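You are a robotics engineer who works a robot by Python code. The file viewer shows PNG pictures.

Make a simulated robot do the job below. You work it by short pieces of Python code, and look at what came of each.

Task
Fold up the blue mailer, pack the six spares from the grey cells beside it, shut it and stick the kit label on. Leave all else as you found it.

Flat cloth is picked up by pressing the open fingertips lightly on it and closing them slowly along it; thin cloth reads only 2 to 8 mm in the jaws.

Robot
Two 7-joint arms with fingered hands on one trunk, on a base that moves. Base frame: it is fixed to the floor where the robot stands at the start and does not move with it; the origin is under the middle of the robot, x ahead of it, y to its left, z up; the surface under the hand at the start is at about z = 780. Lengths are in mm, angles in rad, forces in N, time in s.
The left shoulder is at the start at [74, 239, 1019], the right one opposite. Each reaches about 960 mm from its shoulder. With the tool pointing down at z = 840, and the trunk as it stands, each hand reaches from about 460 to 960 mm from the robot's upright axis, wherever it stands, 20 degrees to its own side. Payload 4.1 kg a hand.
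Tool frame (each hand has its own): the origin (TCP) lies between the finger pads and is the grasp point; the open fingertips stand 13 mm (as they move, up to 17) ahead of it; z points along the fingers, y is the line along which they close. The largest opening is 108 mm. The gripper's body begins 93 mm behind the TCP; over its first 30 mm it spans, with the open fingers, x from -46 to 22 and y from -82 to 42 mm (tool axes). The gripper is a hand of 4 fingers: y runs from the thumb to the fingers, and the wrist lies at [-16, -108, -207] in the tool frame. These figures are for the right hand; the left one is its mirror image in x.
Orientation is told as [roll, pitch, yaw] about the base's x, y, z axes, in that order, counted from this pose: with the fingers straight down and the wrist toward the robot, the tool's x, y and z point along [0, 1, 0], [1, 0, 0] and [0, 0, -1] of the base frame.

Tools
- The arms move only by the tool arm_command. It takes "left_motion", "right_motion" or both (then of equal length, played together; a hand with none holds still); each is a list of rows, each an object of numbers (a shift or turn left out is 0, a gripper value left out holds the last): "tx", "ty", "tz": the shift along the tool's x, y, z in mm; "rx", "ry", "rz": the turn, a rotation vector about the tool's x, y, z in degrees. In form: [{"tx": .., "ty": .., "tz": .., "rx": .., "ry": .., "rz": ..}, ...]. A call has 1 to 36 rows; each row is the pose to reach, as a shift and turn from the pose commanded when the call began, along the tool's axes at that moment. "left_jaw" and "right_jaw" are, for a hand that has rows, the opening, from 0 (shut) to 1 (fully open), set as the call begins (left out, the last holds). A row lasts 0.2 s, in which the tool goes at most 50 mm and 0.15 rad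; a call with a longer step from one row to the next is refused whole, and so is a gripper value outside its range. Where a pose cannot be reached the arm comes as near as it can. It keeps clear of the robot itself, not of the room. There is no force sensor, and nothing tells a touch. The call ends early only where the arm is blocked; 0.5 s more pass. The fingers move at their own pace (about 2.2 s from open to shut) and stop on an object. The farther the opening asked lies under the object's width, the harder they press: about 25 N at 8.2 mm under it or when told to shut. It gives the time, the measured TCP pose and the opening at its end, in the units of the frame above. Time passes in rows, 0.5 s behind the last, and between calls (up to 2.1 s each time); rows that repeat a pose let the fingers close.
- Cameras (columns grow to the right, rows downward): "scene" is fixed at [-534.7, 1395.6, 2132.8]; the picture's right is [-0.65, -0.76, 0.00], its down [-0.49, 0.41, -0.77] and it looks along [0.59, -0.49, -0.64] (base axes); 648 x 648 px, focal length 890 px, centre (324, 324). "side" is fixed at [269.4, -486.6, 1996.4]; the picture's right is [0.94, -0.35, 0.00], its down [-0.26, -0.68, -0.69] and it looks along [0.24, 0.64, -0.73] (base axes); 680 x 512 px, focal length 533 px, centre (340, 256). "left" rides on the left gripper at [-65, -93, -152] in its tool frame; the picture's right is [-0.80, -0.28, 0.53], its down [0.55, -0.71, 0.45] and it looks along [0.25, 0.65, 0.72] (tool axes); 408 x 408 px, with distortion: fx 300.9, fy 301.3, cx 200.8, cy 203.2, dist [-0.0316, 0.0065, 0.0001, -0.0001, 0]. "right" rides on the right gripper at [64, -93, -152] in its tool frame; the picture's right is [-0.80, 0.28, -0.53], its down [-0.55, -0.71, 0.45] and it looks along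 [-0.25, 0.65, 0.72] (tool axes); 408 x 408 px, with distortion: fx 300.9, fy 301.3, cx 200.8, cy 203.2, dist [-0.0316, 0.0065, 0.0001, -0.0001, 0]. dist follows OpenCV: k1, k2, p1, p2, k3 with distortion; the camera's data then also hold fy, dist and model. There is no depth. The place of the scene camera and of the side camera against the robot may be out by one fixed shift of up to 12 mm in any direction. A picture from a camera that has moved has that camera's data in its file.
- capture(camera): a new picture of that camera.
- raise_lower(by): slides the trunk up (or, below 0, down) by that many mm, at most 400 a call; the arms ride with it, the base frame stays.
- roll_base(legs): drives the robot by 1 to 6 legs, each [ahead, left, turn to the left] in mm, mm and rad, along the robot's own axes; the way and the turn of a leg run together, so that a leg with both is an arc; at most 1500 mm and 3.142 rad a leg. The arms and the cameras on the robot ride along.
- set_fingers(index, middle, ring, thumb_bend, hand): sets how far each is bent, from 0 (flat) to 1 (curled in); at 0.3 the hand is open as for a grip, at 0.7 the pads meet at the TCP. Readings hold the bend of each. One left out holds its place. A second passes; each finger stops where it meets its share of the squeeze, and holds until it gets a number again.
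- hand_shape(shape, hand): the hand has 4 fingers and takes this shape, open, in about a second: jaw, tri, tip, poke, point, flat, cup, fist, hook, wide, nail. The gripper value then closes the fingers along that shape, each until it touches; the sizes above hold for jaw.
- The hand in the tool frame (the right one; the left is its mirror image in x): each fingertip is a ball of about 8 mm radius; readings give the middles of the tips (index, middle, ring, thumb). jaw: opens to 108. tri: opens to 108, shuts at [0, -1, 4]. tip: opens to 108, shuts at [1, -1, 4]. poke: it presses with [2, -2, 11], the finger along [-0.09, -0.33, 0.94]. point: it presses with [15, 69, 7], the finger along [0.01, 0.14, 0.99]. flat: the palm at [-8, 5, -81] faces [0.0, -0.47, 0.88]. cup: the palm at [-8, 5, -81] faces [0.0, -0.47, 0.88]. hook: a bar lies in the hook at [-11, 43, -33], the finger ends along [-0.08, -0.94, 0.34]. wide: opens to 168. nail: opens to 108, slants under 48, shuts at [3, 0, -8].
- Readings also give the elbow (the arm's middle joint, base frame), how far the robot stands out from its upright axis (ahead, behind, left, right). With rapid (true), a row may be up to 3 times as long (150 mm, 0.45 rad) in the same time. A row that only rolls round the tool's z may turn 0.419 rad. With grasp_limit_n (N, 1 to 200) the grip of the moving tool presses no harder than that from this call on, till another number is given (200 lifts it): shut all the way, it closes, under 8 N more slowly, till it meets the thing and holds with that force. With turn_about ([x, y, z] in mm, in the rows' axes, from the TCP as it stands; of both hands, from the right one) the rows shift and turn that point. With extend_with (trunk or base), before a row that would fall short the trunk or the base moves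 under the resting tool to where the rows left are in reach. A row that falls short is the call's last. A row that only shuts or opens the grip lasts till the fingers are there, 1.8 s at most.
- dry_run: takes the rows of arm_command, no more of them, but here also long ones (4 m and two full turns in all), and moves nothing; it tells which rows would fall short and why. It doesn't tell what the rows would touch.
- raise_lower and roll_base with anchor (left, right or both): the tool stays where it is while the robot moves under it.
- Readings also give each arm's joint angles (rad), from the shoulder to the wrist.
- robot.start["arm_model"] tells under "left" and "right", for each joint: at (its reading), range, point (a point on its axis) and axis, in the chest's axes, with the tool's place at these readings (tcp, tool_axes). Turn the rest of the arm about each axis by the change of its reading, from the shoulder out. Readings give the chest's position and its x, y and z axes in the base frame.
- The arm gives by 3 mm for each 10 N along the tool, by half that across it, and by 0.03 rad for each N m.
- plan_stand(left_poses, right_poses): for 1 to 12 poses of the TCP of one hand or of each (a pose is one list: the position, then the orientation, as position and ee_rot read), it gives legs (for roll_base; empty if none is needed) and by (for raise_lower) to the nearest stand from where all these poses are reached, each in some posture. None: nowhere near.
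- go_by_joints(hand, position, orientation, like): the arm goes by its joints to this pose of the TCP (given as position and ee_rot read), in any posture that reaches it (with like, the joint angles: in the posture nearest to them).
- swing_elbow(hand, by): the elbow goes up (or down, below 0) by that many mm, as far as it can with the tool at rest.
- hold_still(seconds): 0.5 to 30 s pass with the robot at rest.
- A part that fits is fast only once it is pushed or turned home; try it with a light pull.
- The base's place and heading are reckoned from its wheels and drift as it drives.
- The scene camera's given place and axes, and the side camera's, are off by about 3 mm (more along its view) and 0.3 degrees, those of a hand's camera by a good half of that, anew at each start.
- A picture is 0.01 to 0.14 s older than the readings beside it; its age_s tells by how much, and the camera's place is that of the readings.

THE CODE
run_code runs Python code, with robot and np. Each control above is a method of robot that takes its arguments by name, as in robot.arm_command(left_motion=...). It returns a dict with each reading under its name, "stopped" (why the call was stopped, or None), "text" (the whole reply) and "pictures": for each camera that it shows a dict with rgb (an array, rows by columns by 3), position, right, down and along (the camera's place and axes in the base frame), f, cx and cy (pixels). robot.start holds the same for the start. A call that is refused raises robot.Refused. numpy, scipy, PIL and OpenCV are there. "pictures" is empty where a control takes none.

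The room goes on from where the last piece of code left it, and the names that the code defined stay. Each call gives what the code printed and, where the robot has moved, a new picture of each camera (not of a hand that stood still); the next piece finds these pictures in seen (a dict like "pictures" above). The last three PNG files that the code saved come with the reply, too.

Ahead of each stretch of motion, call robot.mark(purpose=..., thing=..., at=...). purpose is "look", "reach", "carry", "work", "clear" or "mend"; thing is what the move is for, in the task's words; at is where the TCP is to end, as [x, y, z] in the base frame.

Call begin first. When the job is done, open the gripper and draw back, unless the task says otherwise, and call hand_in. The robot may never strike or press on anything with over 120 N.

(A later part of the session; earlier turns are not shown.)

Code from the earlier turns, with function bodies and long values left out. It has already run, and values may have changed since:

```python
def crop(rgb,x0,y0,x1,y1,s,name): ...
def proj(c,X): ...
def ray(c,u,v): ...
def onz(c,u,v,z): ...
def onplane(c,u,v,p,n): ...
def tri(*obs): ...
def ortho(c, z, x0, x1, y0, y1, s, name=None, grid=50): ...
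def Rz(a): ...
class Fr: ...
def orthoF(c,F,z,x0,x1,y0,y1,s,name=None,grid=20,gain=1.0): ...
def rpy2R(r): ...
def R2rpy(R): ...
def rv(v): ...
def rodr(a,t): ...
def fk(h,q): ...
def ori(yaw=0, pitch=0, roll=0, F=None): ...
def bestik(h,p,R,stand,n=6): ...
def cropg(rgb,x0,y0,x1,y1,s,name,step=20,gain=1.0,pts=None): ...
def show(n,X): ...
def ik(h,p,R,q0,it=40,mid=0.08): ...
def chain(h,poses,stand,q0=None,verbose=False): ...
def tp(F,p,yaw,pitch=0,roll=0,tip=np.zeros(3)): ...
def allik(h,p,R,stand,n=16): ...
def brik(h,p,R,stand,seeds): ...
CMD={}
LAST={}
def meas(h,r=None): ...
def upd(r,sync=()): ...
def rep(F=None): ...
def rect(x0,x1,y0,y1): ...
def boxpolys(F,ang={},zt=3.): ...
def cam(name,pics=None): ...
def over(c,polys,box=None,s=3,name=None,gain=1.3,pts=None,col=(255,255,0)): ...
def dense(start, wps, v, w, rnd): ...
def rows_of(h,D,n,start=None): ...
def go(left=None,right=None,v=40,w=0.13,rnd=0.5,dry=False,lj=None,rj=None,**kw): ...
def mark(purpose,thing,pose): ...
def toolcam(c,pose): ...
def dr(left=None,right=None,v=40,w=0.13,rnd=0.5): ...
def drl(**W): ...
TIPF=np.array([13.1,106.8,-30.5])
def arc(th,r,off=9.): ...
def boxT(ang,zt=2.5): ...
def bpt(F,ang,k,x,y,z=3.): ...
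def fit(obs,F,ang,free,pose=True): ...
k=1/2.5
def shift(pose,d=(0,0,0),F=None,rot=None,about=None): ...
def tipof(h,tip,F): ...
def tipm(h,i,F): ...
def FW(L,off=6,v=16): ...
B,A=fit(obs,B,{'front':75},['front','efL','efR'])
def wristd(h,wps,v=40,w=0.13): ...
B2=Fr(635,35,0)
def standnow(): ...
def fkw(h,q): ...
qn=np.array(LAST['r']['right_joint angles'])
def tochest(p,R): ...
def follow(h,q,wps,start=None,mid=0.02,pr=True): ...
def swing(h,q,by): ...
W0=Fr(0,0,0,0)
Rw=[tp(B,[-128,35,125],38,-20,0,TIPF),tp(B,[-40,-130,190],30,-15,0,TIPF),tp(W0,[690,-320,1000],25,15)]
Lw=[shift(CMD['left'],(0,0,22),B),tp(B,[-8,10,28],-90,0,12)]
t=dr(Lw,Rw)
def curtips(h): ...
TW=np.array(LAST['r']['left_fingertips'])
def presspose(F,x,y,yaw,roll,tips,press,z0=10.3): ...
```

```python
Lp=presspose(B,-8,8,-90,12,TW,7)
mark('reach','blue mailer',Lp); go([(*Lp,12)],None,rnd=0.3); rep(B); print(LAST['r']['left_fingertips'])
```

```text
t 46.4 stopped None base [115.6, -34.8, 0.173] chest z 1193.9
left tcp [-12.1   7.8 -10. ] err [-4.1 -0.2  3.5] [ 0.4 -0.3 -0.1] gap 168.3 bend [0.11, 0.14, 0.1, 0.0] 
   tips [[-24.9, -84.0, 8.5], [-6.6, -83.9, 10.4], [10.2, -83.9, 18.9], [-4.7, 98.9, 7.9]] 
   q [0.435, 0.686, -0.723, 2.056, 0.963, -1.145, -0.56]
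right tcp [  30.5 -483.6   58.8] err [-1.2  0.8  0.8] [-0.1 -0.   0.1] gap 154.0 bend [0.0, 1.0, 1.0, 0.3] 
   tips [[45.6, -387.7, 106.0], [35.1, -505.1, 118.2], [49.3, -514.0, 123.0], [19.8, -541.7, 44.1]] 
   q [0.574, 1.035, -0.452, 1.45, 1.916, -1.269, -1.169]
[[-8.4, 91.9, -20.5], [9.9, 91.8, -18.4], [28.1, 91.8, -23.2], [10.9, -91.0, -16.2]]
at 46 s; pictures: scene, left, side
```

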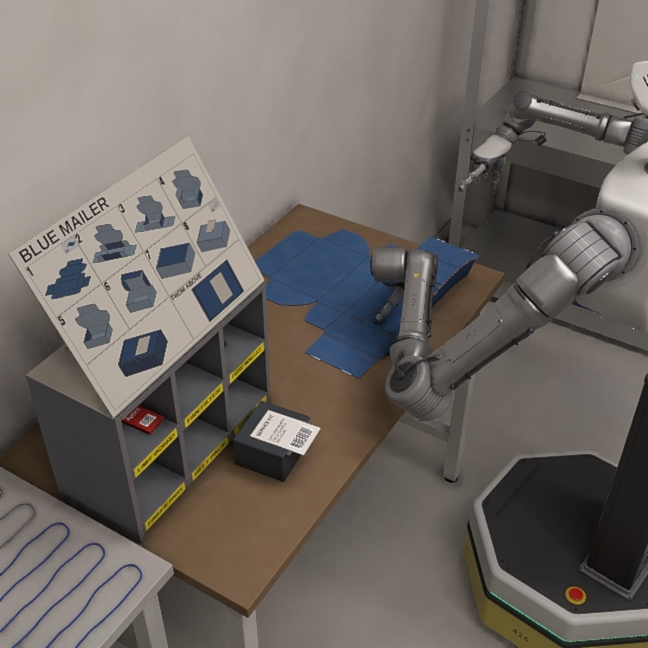

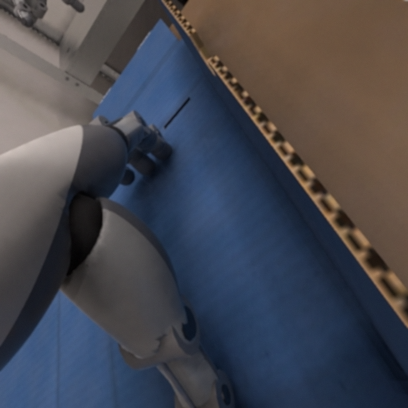

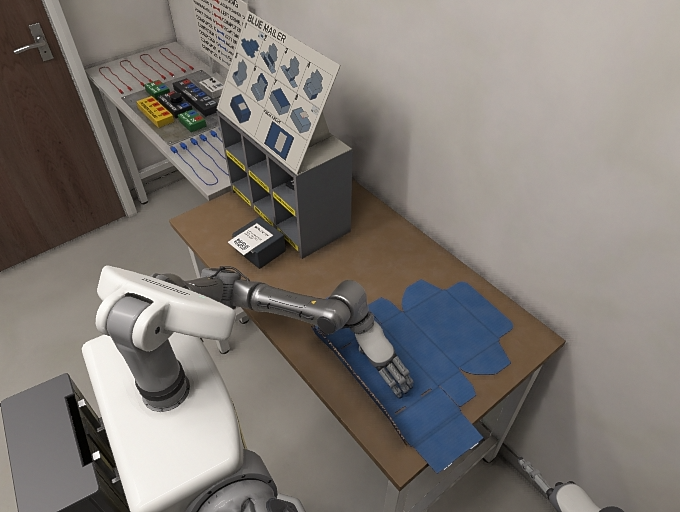

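```python
def interpF(F0,F1,f): return Fr(*(F0.o[:2]*(1-f)+F1.o[:2]*f),np.degrees(F0.a*(1-f)+F1.a*f))
Lw=[presspose(interpF(B,B2,f),-8+2*f,8,-90,12+16*f,TW,8) for f in (0.25,0.5,0.75,1)]
t=dr(Lw,None,v=18,w=0.06);print(t)
if 'every row' in t:
    mark('carry','blue mailer',Lw[-1]); go(Lw,None,v=18,w=0.06); rep(B2); print(LAST['r']['left_fingertips'])
    cl=robot.capture(camera='left')['pictures']['left']; cr=robot.capture(camera='right')['pictures']['right']
    over(cl,boxpolys(B2,A),None,2.5,'a.png'); over(cr,boxpolys(B2,A),None,2.5,'b.png')
```

```text
n=10 every row is in reach
t 48.5 stopped None base [115.6, -34.8, 0.173] chest z 1194.3
left tcp [-7.7  8.9 -6.9] err [-1.7  0.9  6.3] [ 0.2 -0.2  0.5] gap 168.3 bend [0.12, 0.14, 0.1, 0.0] 
   tips [[-22.1, -81.6, 8.8], [-6.9, -82.1, 17.2], [6.9, -81.5, 30.0], [-6.6, 100.5, 9.3]] 
   q [0.424, 0.506, -0.902, 2.087, 0.663, -1.038, -0.695]
right tcp [ 160.5 -333.1   58.5] err [-1.2  0.4  0.5] [-0.1 -0.1  0.1] gap 154.0 bend [0.0, 1.0, 1.0, 0.3] 
   tips [[151.0, -236.5, 105.7], [170.4, -352.8, 117.9], [186.4, -357.9, 122.7], [164.8, -392.0, 43.8]] 
   q [0.574, 1.035, -0.452, 1.447, 1.915, -1.271, -1.171]
[[-7.5, 90.9, -18.2], [9.9, 91.8, -18.4], [28.1, 91.8, -23.2], [10.9, -91.0, -16.2]]
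at 49 s; pictures: scene, left, side, a.png, b.png
```

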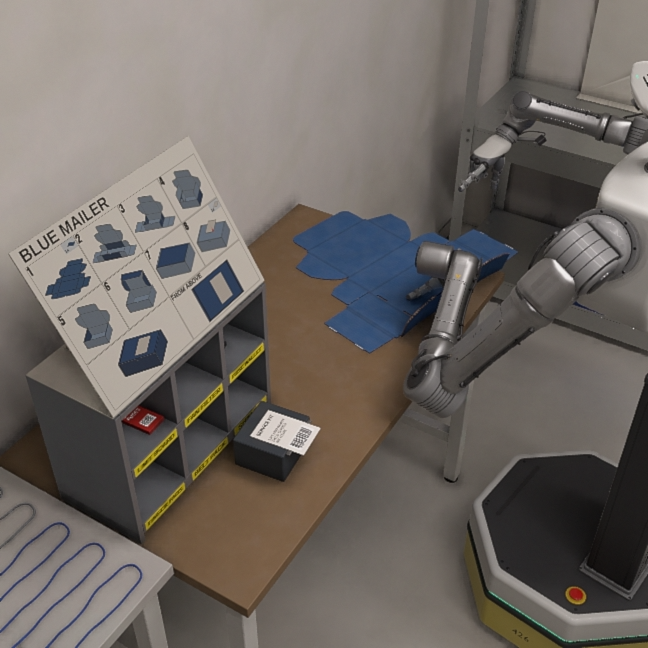

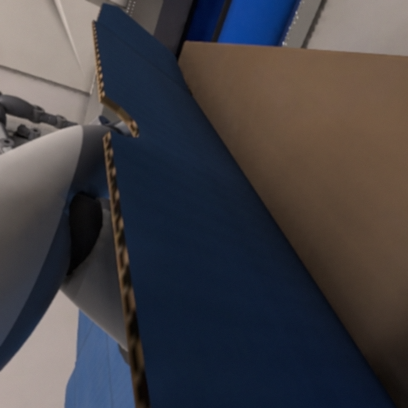

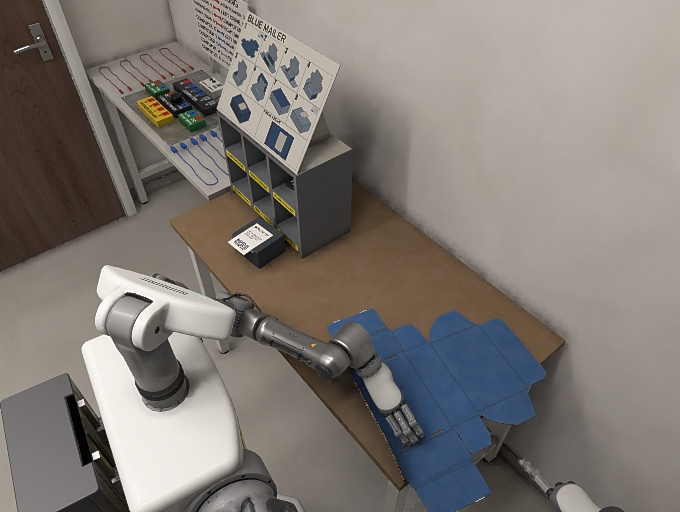

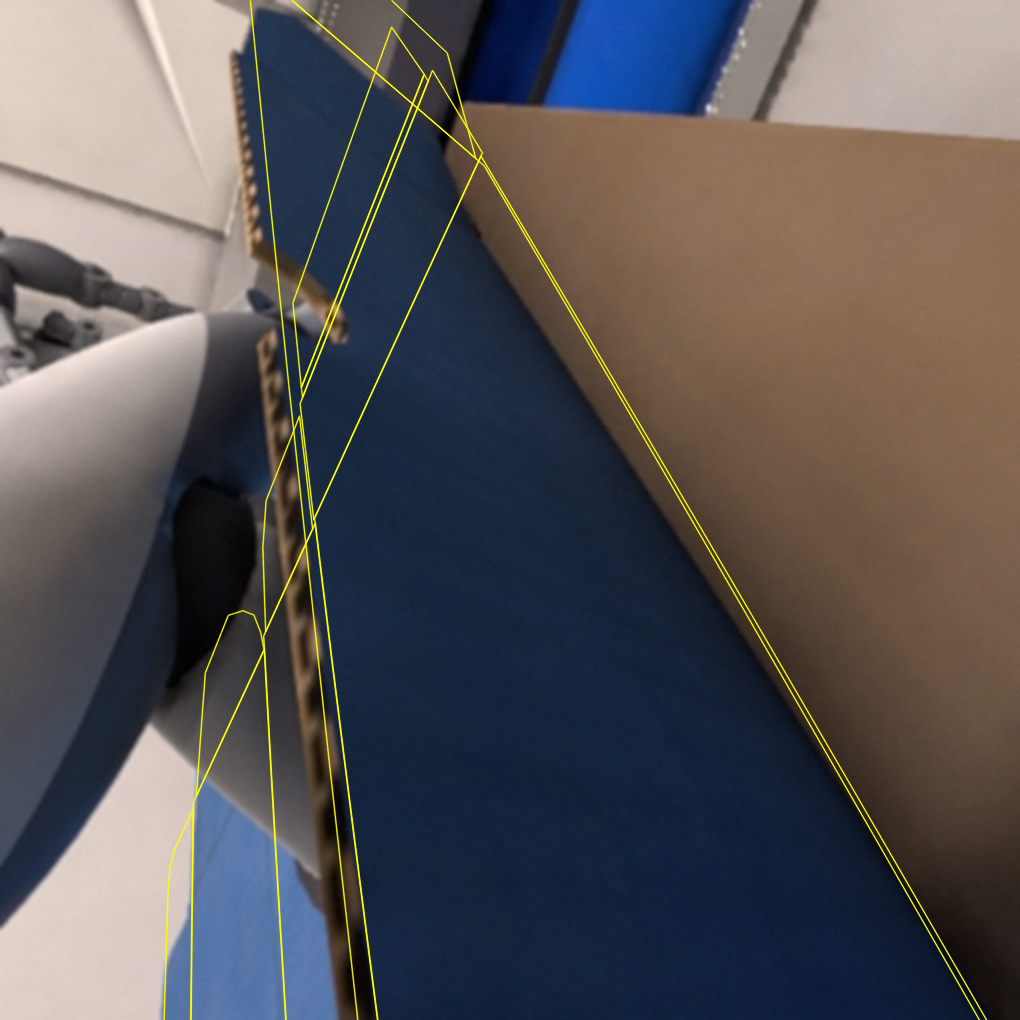

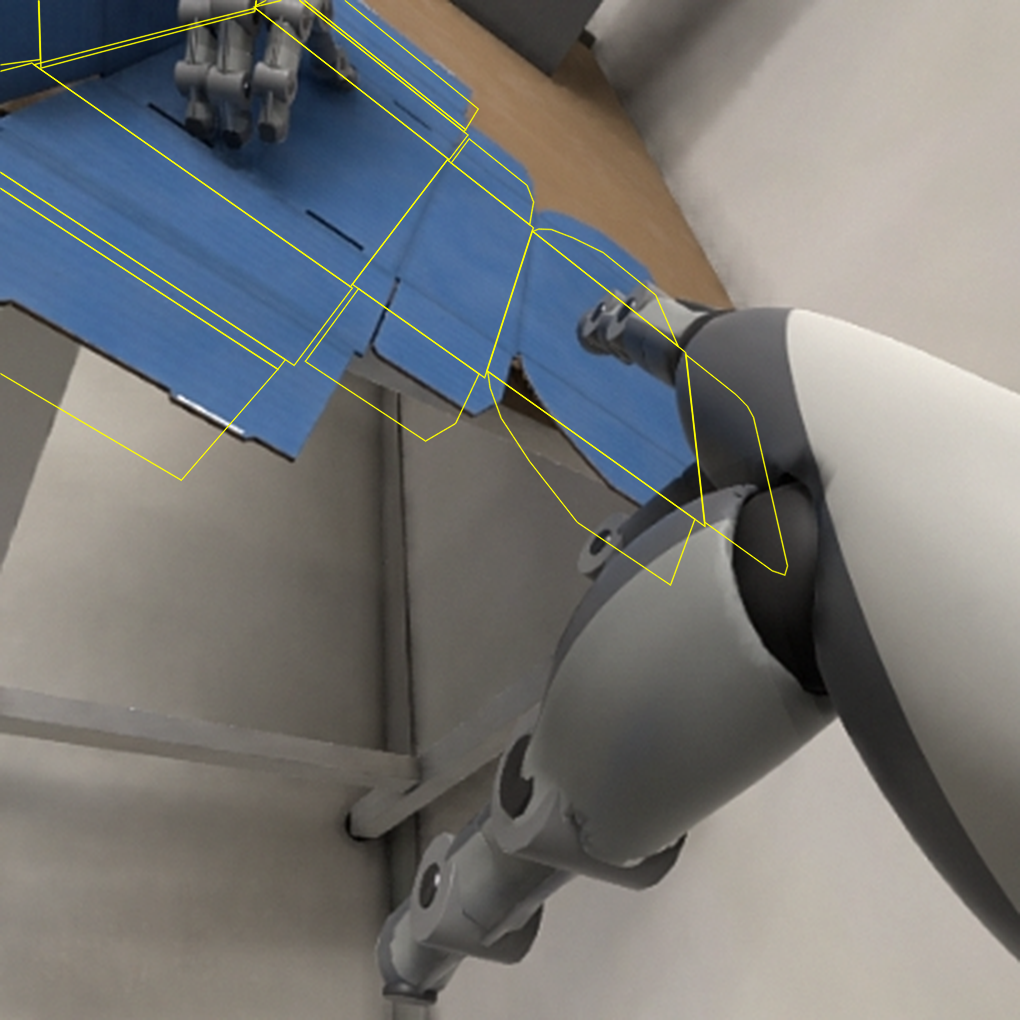

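```python
sdn=cam('side')
cropg(sdn['rgb'],320,290,570,512,4.4,'c.png',gain=1.3)
obs=[(cr,'inR',(73.5,-281),(293*k,456*k)),(cr,'ebR',(82.5,-191.5),(373*k,345*k)),(cr,'ebR',(141,-191.5),(474*k,412*k)),(cr,'ebR',(154,-116.5),(516*k,354*k)),(cr,'floor',(26,-113),(308*k,212*k)),(cr,'floor',(58,-113),(362*k,247*k)),(cr,'floor',(-58,-113),(149*k,104*k)),(cl,'front',(-157,10,1.5),(267*k,340*k)),(cl,'front',(-157,-10,1.5),(254*k,247*k)),(cr,'floor',(58,113),(430*k,128*k))]
B,A=fit(obs,B2,{'front':74,'efL':-7,'efR':-8},['front'])
over(sdn,boxpolys(B,A),(320,290,570,512),4.4,'a.png'); over(cr,boxpolys(B,A),(0,0,300,220),3.6,'b.png')
for x in (700,750,790,850): print(B.l([x,-21.5+0.333*(x-858.6),780]).round(1))
rep(B)
```

```text
code25:21: RuntimeWarning: invalid value encountered in sqrt
  out+=list((proj(c,X)-uv)*np.sqrt(dist/c['f']))
Fr(641.5,66.4,3.87,780.0) {'front': 74.8, 'efL': -7.0, 'efR': -8.0} res [0.5, 0.2, -1.1, 0.7, 1.5, 1.2, -2.2, -1.2, -0.2, -1.3, 0.2, -0.2, 0.3, -0.8, -0.2, -0.9, 0.5, 1.4, 0.3, 0.8]
[  48.9 -144.3    0. ]
[  99.9 -131.1    0. ]
[ 140.7 -120.5    0. ]
[ 201.9 -104.6    0. ]
t 48.5 stopped None base [115.6, -34.8, 0.173] chest z 1194.3
left tcp [-15.7 -21.5  -6.9] err [-1.6  1.   6.3] [ 0.2 -0.2  0.5] gap 168.3 bend [0.12, 0.14, 0.1, 0.0] 
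   tips [[-36.1, -110.9, 8.8], [-21.0, -112.3, 17.2], [-7.2, -112.7, 30.0], [-8.3, 69.9, 9.3]] 
   q [0.424, 0.506, -0.902, 2.087, 0.663, -1.038, -0.695]
right tcp [ 129.1 -374.1   58.5] err [-1.1  0.5  0.5] [-0.1 -0.   0.1] gap 154.0 bend [0.0, 1.0, 1.0, 0.3] 
   tips [[126.2, -277.0, 105.7], [137.6, -394.4, 117.9], [153.3, -400.5, 122.7], [129.4, -433.1, 43.8]] 
   q [0.574, 1.035, -0.452, 1.447, 1.915, -1.271, -1.171]
at 49 s; pictures: c.png, a.png, b.png
```

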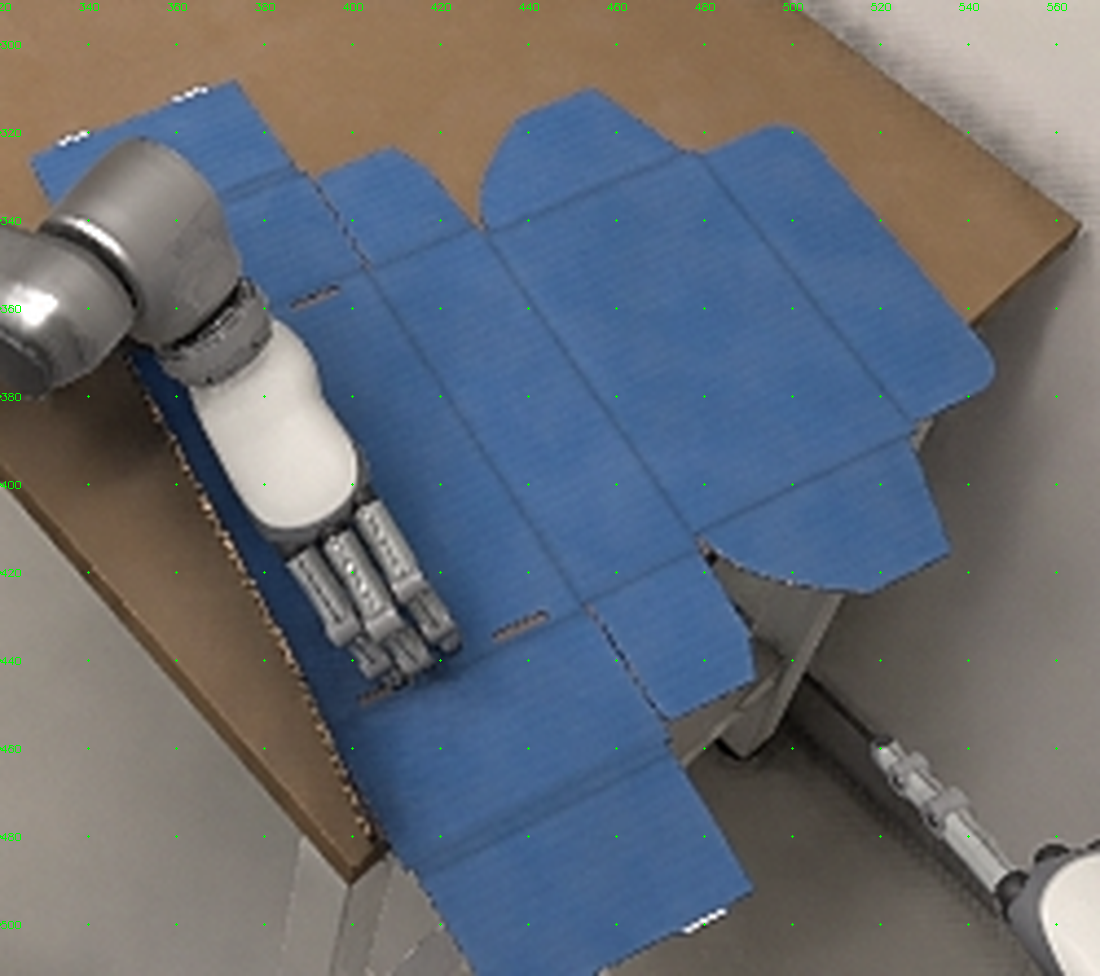

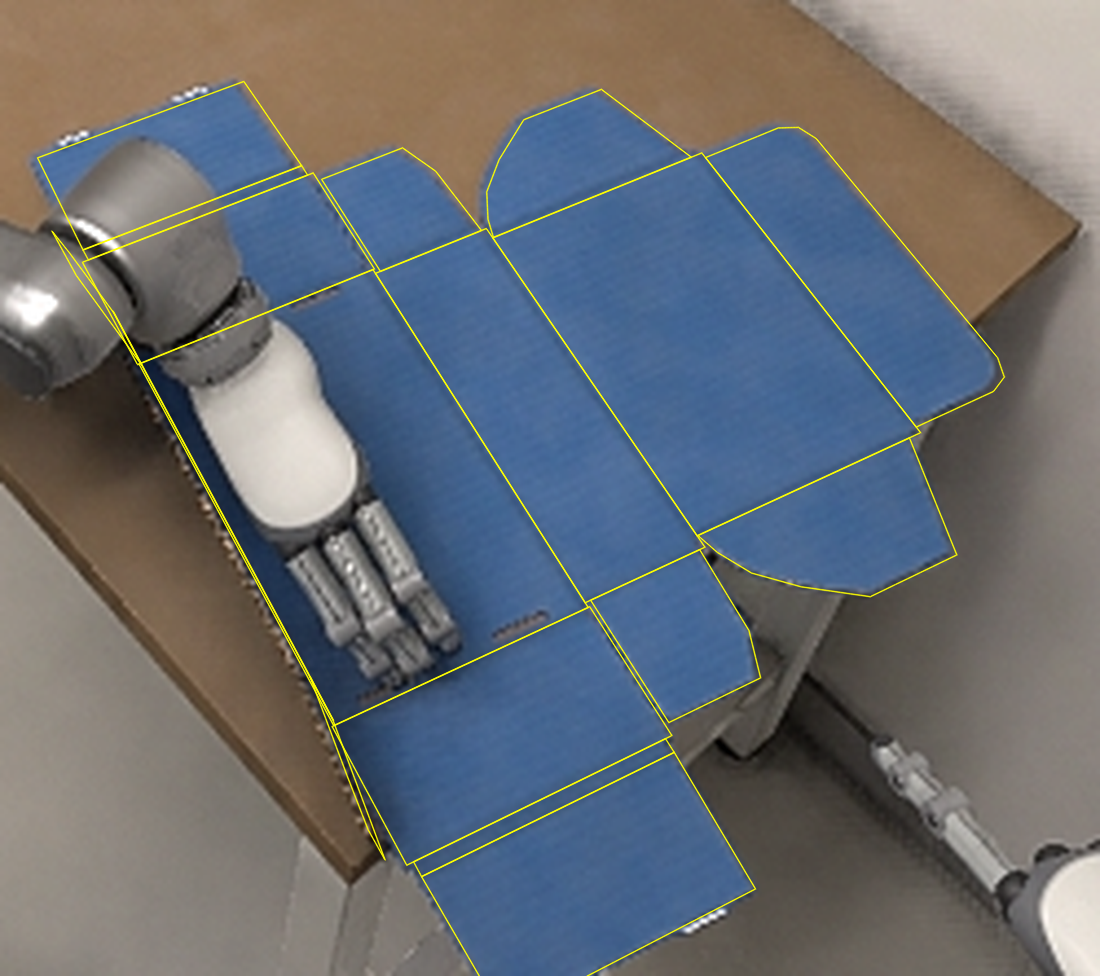

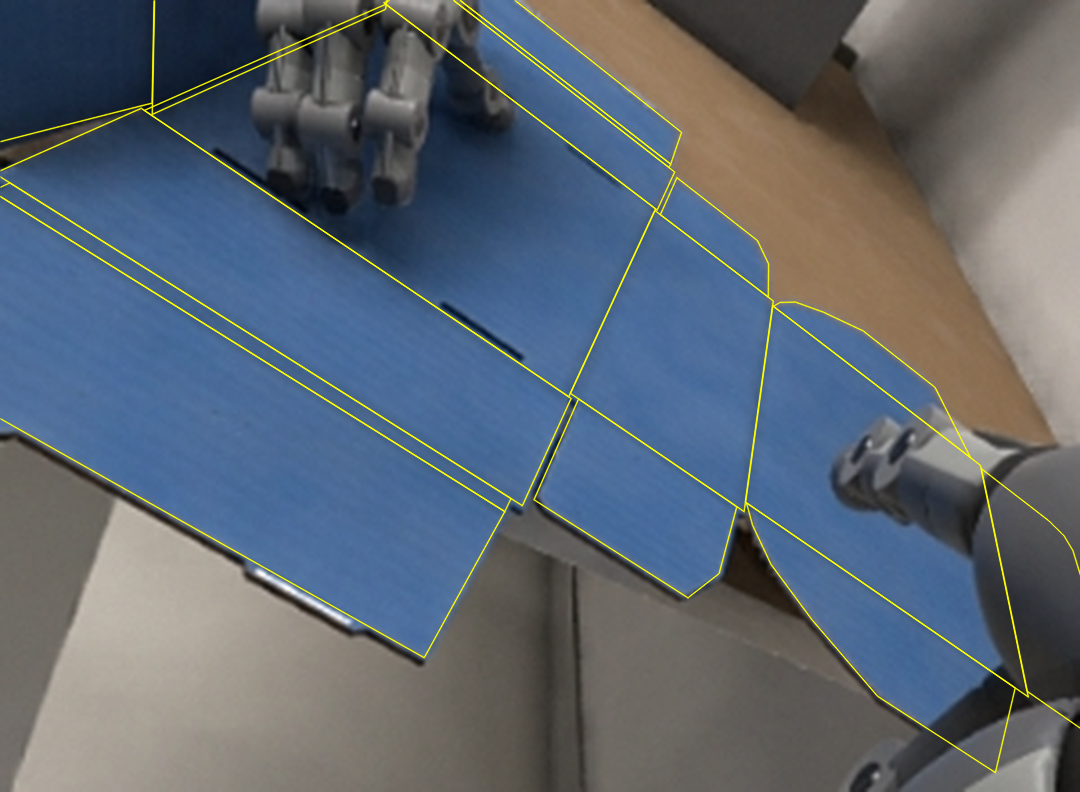

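```python
Lp=shift(CMD['left'],(0,-33,0),B,rot=(0,0,-2))
Rw=[tp(B2,[150,-228,10],92,20,0,TIPF)]
t=dr([Lp],Rw,v=14);print(t)
if 'every row' in t:
    mark('carry','blue mailer',Lp); go([(*Lp,8)],Rw,v=25,rnd=0.4)
    o=B.w([0,-33,0]);Bg=Fr(o[0],o[1],1.9); rep(Bg)
    cl=robot.capture(camera='left')['pictures']['left']; cr=robot.capture(camera='right')['pictures']['right']
    over(cr,boxpolys(Bg,A),None,2.5,'b.png')
    over(cam('side',robot.capture(camera='side')['pictures']),boxpolys(Bg,A),(320,290,570,512),4.4,'a.png')
```

```text
n=11 every row is in reach
t 51.1 stopped None base [115.5, -34.8, 0.173] chest z 1193.6
left tcp [-15.3 -20.2  -8.4] err [-2.   2.8  4.8] [ 0.2 -0.4 -0.1] gap 167.6 bend [0.12, 0.14, 0.1, 0.0] 
   tips [[-38.7, -109.4, 7.3], [-21.7, -111.0, 15.7], [-8.0, -111.5, 28.6], [-6.9, 71.1, 7.8]] 
   q [0.459, 0.45, -0.942, 2.053, 0.658, -1.044, -0.7]
right tcp [ 147.4 -321.6  -52.4] err [ 0.4 -0.7  2.8] [-0.3  0.2 -0.2] gap 154.0 bend [0.0, 1.0, 1.0, 0.3] 
   tips [[135.1, -232.7, 7.4], [158.2, -348.9, 3.8], [174.4, -354.0, 7.8], [153.6, -377.8, -75.0]] 
   q [0.602, 0.794, -0.429, 1.004, 1.937, -1.377, -1.569]
at 51 s; pictures: scene, right, left, side, b.png, a.png
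```

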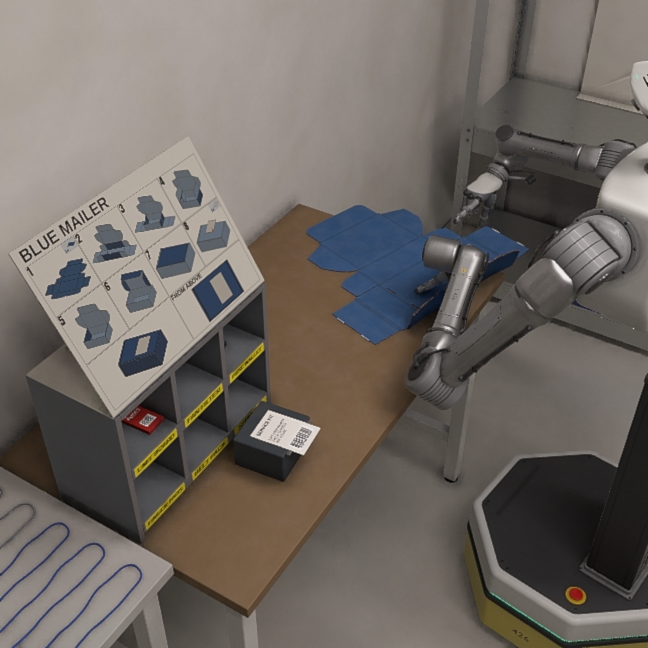

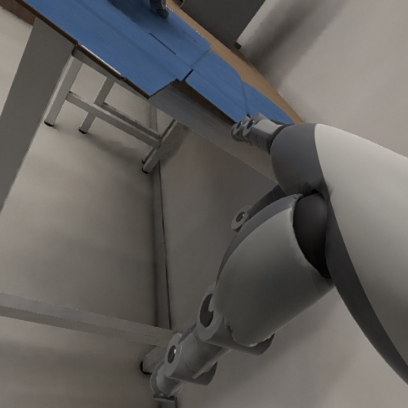

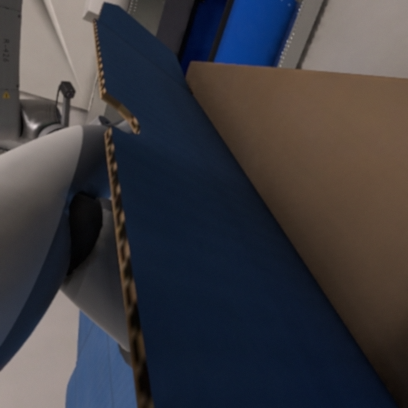

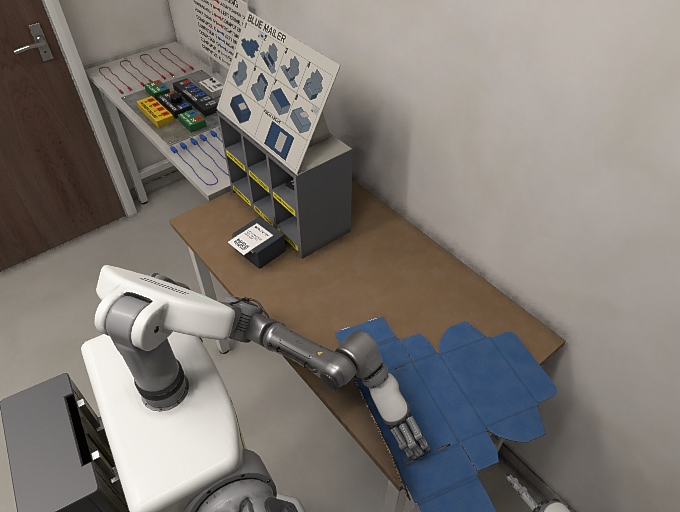

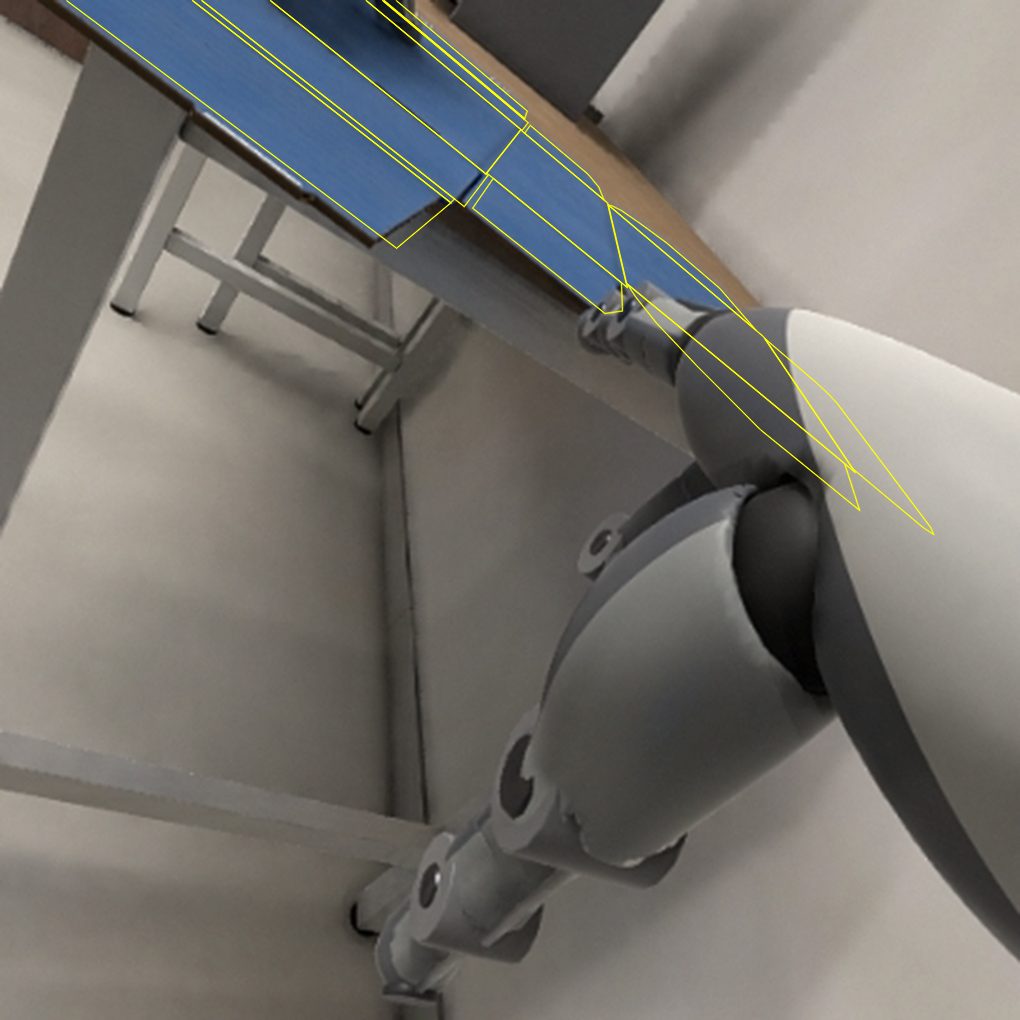

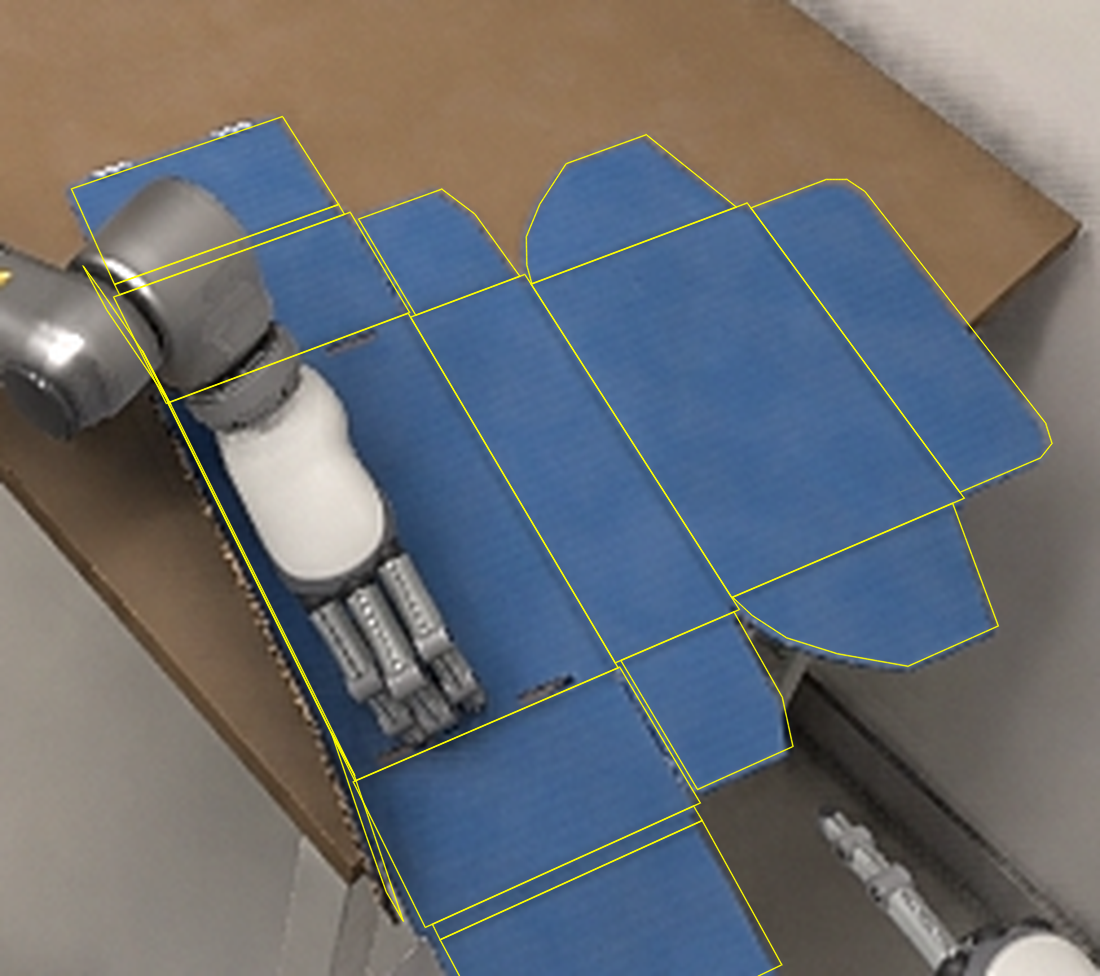

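```python
B=Fr(641.7,33.4,1.4)
def BW(L,off=8,v=15,y=-102):
    out=[]
    for th,r_,pt in L:
        a,z=arc(th,r_,off); out.append((*tp(B,(79-a,y,z),95,pt,0,TIPF),v))
    return out
R1=[(*tp(B,(146,-205,-24),93,25,0,TIPF),20),(*tp(B,(146,-102,-24),94,25,0,TIPF),25)]
R2=BW([(0,67,24),(15,67,20),(30,67,15),(45,67,10),(60,67,5),(75,67,1),(90,67,-3),(100,67,-5)])
Lp=shift(CMD['left'],(0,0,-2.5),B)
t=dr([Lp],R1+R2+BW([(120,67,-8),(142,67,-10)]),rnd=0.3); print(t)
if 'every row' in t:
    mark('reach','back wall of the blue mailer',R1[-1]); go([Lp],R1,rnd=0.35); print(tipm('right',0,B))
    mark('work','back wall of the blue mailer',R2[-1]); go(None,R2,rnd=0.3); rep(B)
    A['back']=100
    cr=robot.capture(camera='right')['pictures']['right']; sdn=cam('side',robot.capture(camera='side')['pictures'])
    over(cr,boxpolys(B,A),None,2.5,'b.png'); over(sdn,boxpolys(B,A),(320,290,570,512),4.4,'a.png')
```

```text
n=24 every row is in reach
[ 144.60957621 -103.5492454   -30.34273362]
t 56.5 stopped None base [115.6, -34.8, 0.173] chest z 1194.5
left tcp [-11.9 -22.8  -5.9] err [-0.8  0.2  9.8] [ 0.4 -0.4  0.1] gap 168.0 bend [0.12, 0.14, 0.1, 0.0] 
   tips [[-34.6, -113.5, 9.0], [-17.2, -113.8, 17.8], [-3.5, -114.2, 30.7], [-4.6, 68.5, 10.7]] 
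   q [0.454, 0.438, -0.934, 2.054, 0.648, -1.061, -0.702]
right tcp [ 100.9 -212.3   43.3] err [ 3.1 -2.8 -4.5] [-0.8 -0.4 -0.9] gap 152.0 bend [0.01, 1.0, 1.0, 0.3] 
   tips [[79.5, -109.5, 56.7], [111.2, -211.9, 105.8], [127.6, -213.6, 111.8], [111.6, -272.1, 47.2]] 
   q [0.695, 0.942, -0.723, 1.805, 1.508, -1.255, -0.73]
at 58 s; pictures: scene, right, side, b.png, a.png
```

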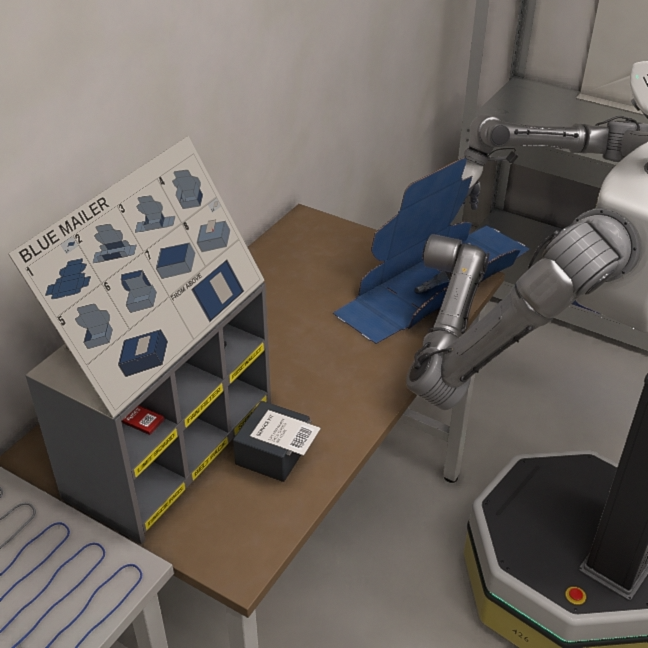

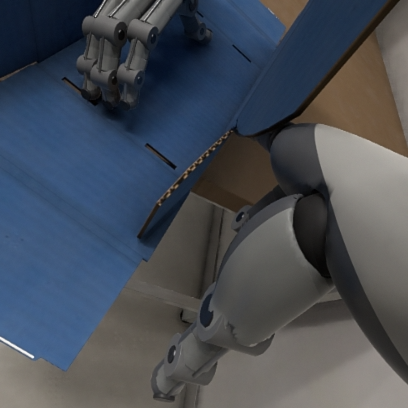

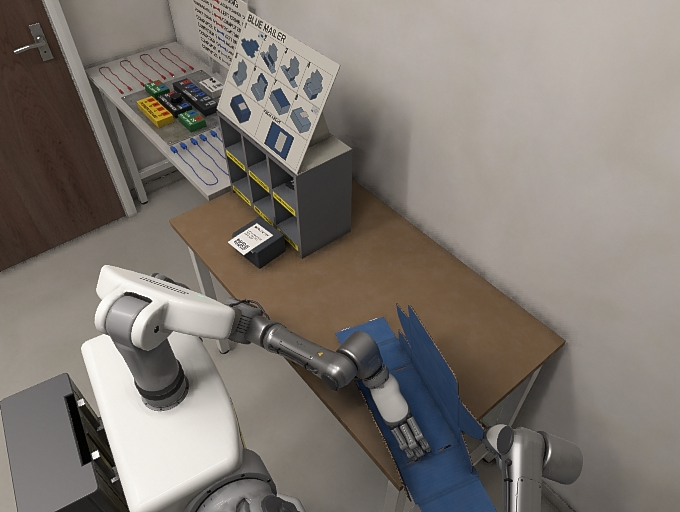

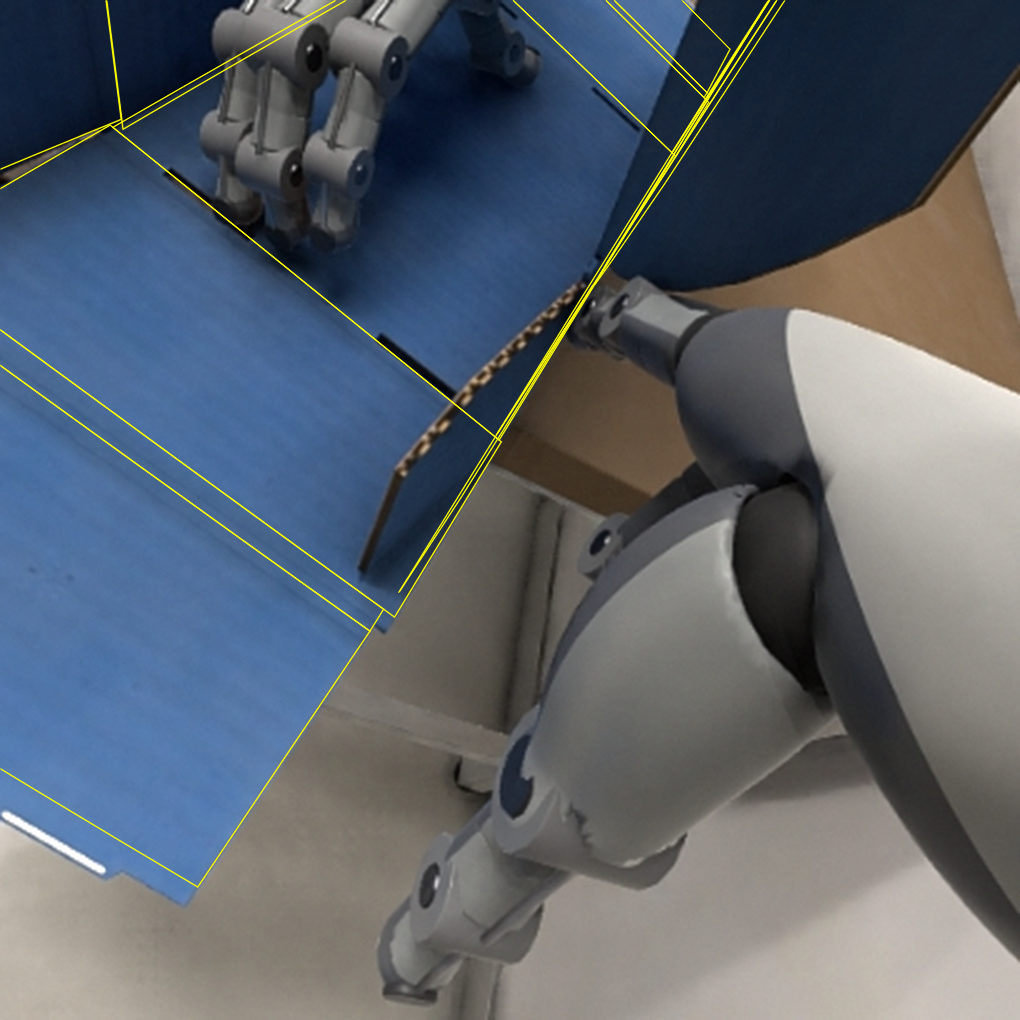

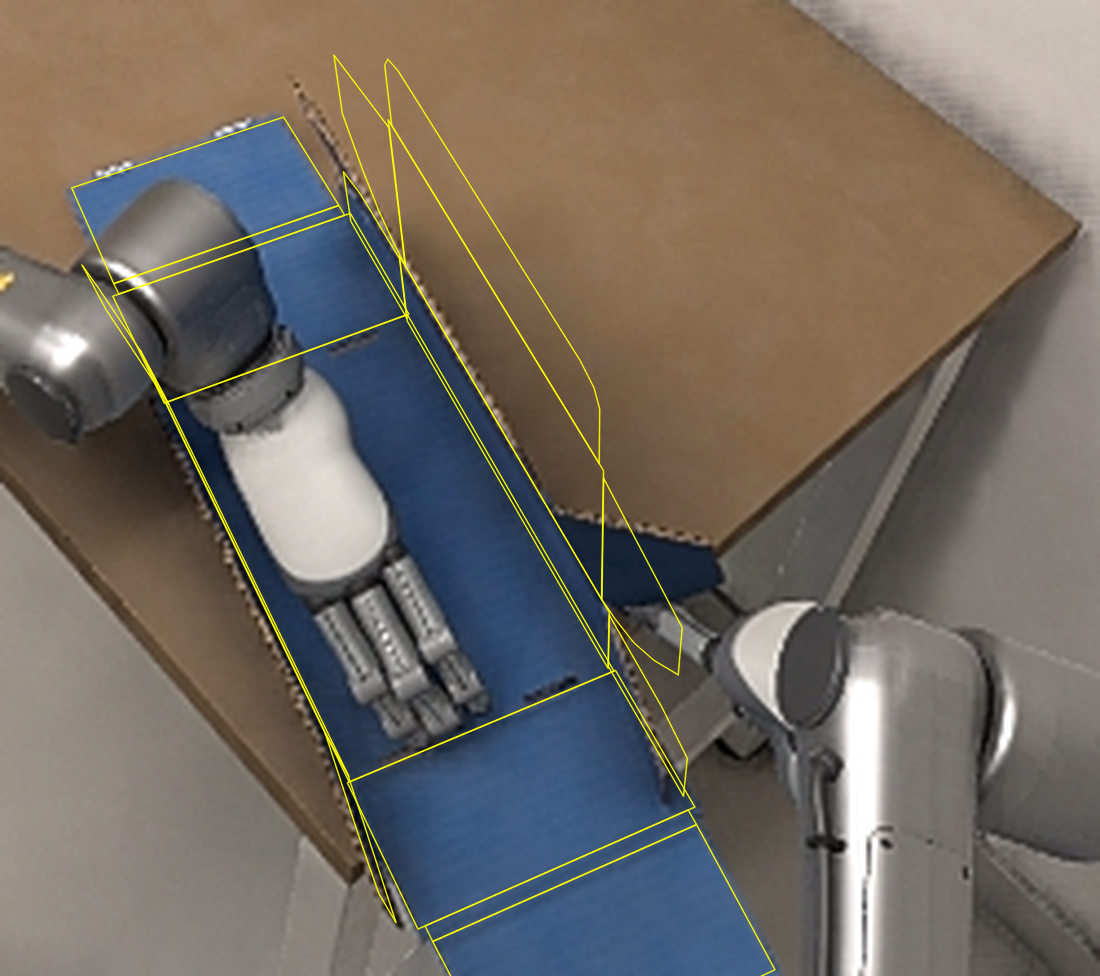

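```python
cropg(cr['rgb'],190,50,330,190,7,'a.png',step=0,gain=2.0)
cropg(sdn['rgb'],430,390,520,480,10,'b.png',step=0,gain=1.6)
obs=[(cr,'inR',(73.5,-281),(186*k,905*k)),(cr,'outR',(80,-198),(385*k,630*k)),(cr,'floor',(26,-113),(381*k,338*k)),(cr,'floor',(-58,-113),(166*k,172*k)),(cr,'floor',(58,113),(638*k,128*k)),(cr,'floor',(26,113),(594*k,89*k)),
(cr,'ebR',(82.5,-191.5,1.5),(362*k,572*k)),(cr,'ebR',(141,-191.5,1.5),(401*k,472*k)),(cr,'ebR',(154,-116.5,1.5),(585*k,285*k)),(cr,'flR',(223,-178.5,1.5),(918*k,206*k)),
(sdn,'flL',(282,178.5),(320+292/4.4,290+76/4.4)),(sdn,'flR',(282,-178.5),(320+716/4.4,290+546/4.4)),(sdn,'flR',(223,-178.5),(320+724/4.4,290+582/4.4)),(sdn,'lid',(304,-109),(320+557/4.4,290+511/4.4))]
B,A=fit(obs,B,A|{'flR':-40},['back','lid','flR','ebR'])
over(cr,boxpolys(B,A),None,2.5,'c.png'); rep(B)
```

```text
Fr(640.2,29.4,1.76,780.0) {'front': 74.8, 'efL': -7.0, 'efR': -8.0, 'back': 102.9, 'flR': -53.7, 'lid': 6.5, 'ebR': 9.8} res [0.7, -0.8, 0.8, -1.6, -0.3, -0.8, 1.7, -1.6, -0.4, 1.7, -0.9, -0.1, -0.8, 2.0, 0.1, -0.5, -2.1, 0.2, 3.1, 2.4, 0.2, 1.8, -0.7, 0.3, 0.7, 1.7, -1.5, 0.6]
t 56.5 stopped None base [115.6, -34.8, 0.173] chest z 1194.5
left tcp [-10.4 -18.8  -5.9] err [-0.8  0.3  9.8] [ 0.4 -0.4  0.1] gap 168.0 bend [0.12, 0.14, 0.1, 0.0] 
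   tips [[-33.7, -109.3, 9.0], [-16.3, -109.7, 17.8], [-2.6, -110.2, 30.7], [-2.5, 72.5, 10.7]] 
   q [0.454, 0.438, -0.934, 2.054, 0.648, -1.061, -0.702]
right tcp [ 101.2 -209.    43.3] err [ 3.1 -2.9 -4.5] [-0.8 -0.3 -0.9] gap 152.0 bend [0.01, 1.0, 1.0, 0.3] 
   tips [[80.4, -106.0, 56.7], [111.5, -208.7, 105.8], [127.9, -210.4, 111.8], [111.5, -268.9, 47.2]] 
   q [0.695, 0.942, -0.723, 1.805, 1.508, -1.255, -0.73]
at 58 s; pictures: a.png, b.png, c.png
```

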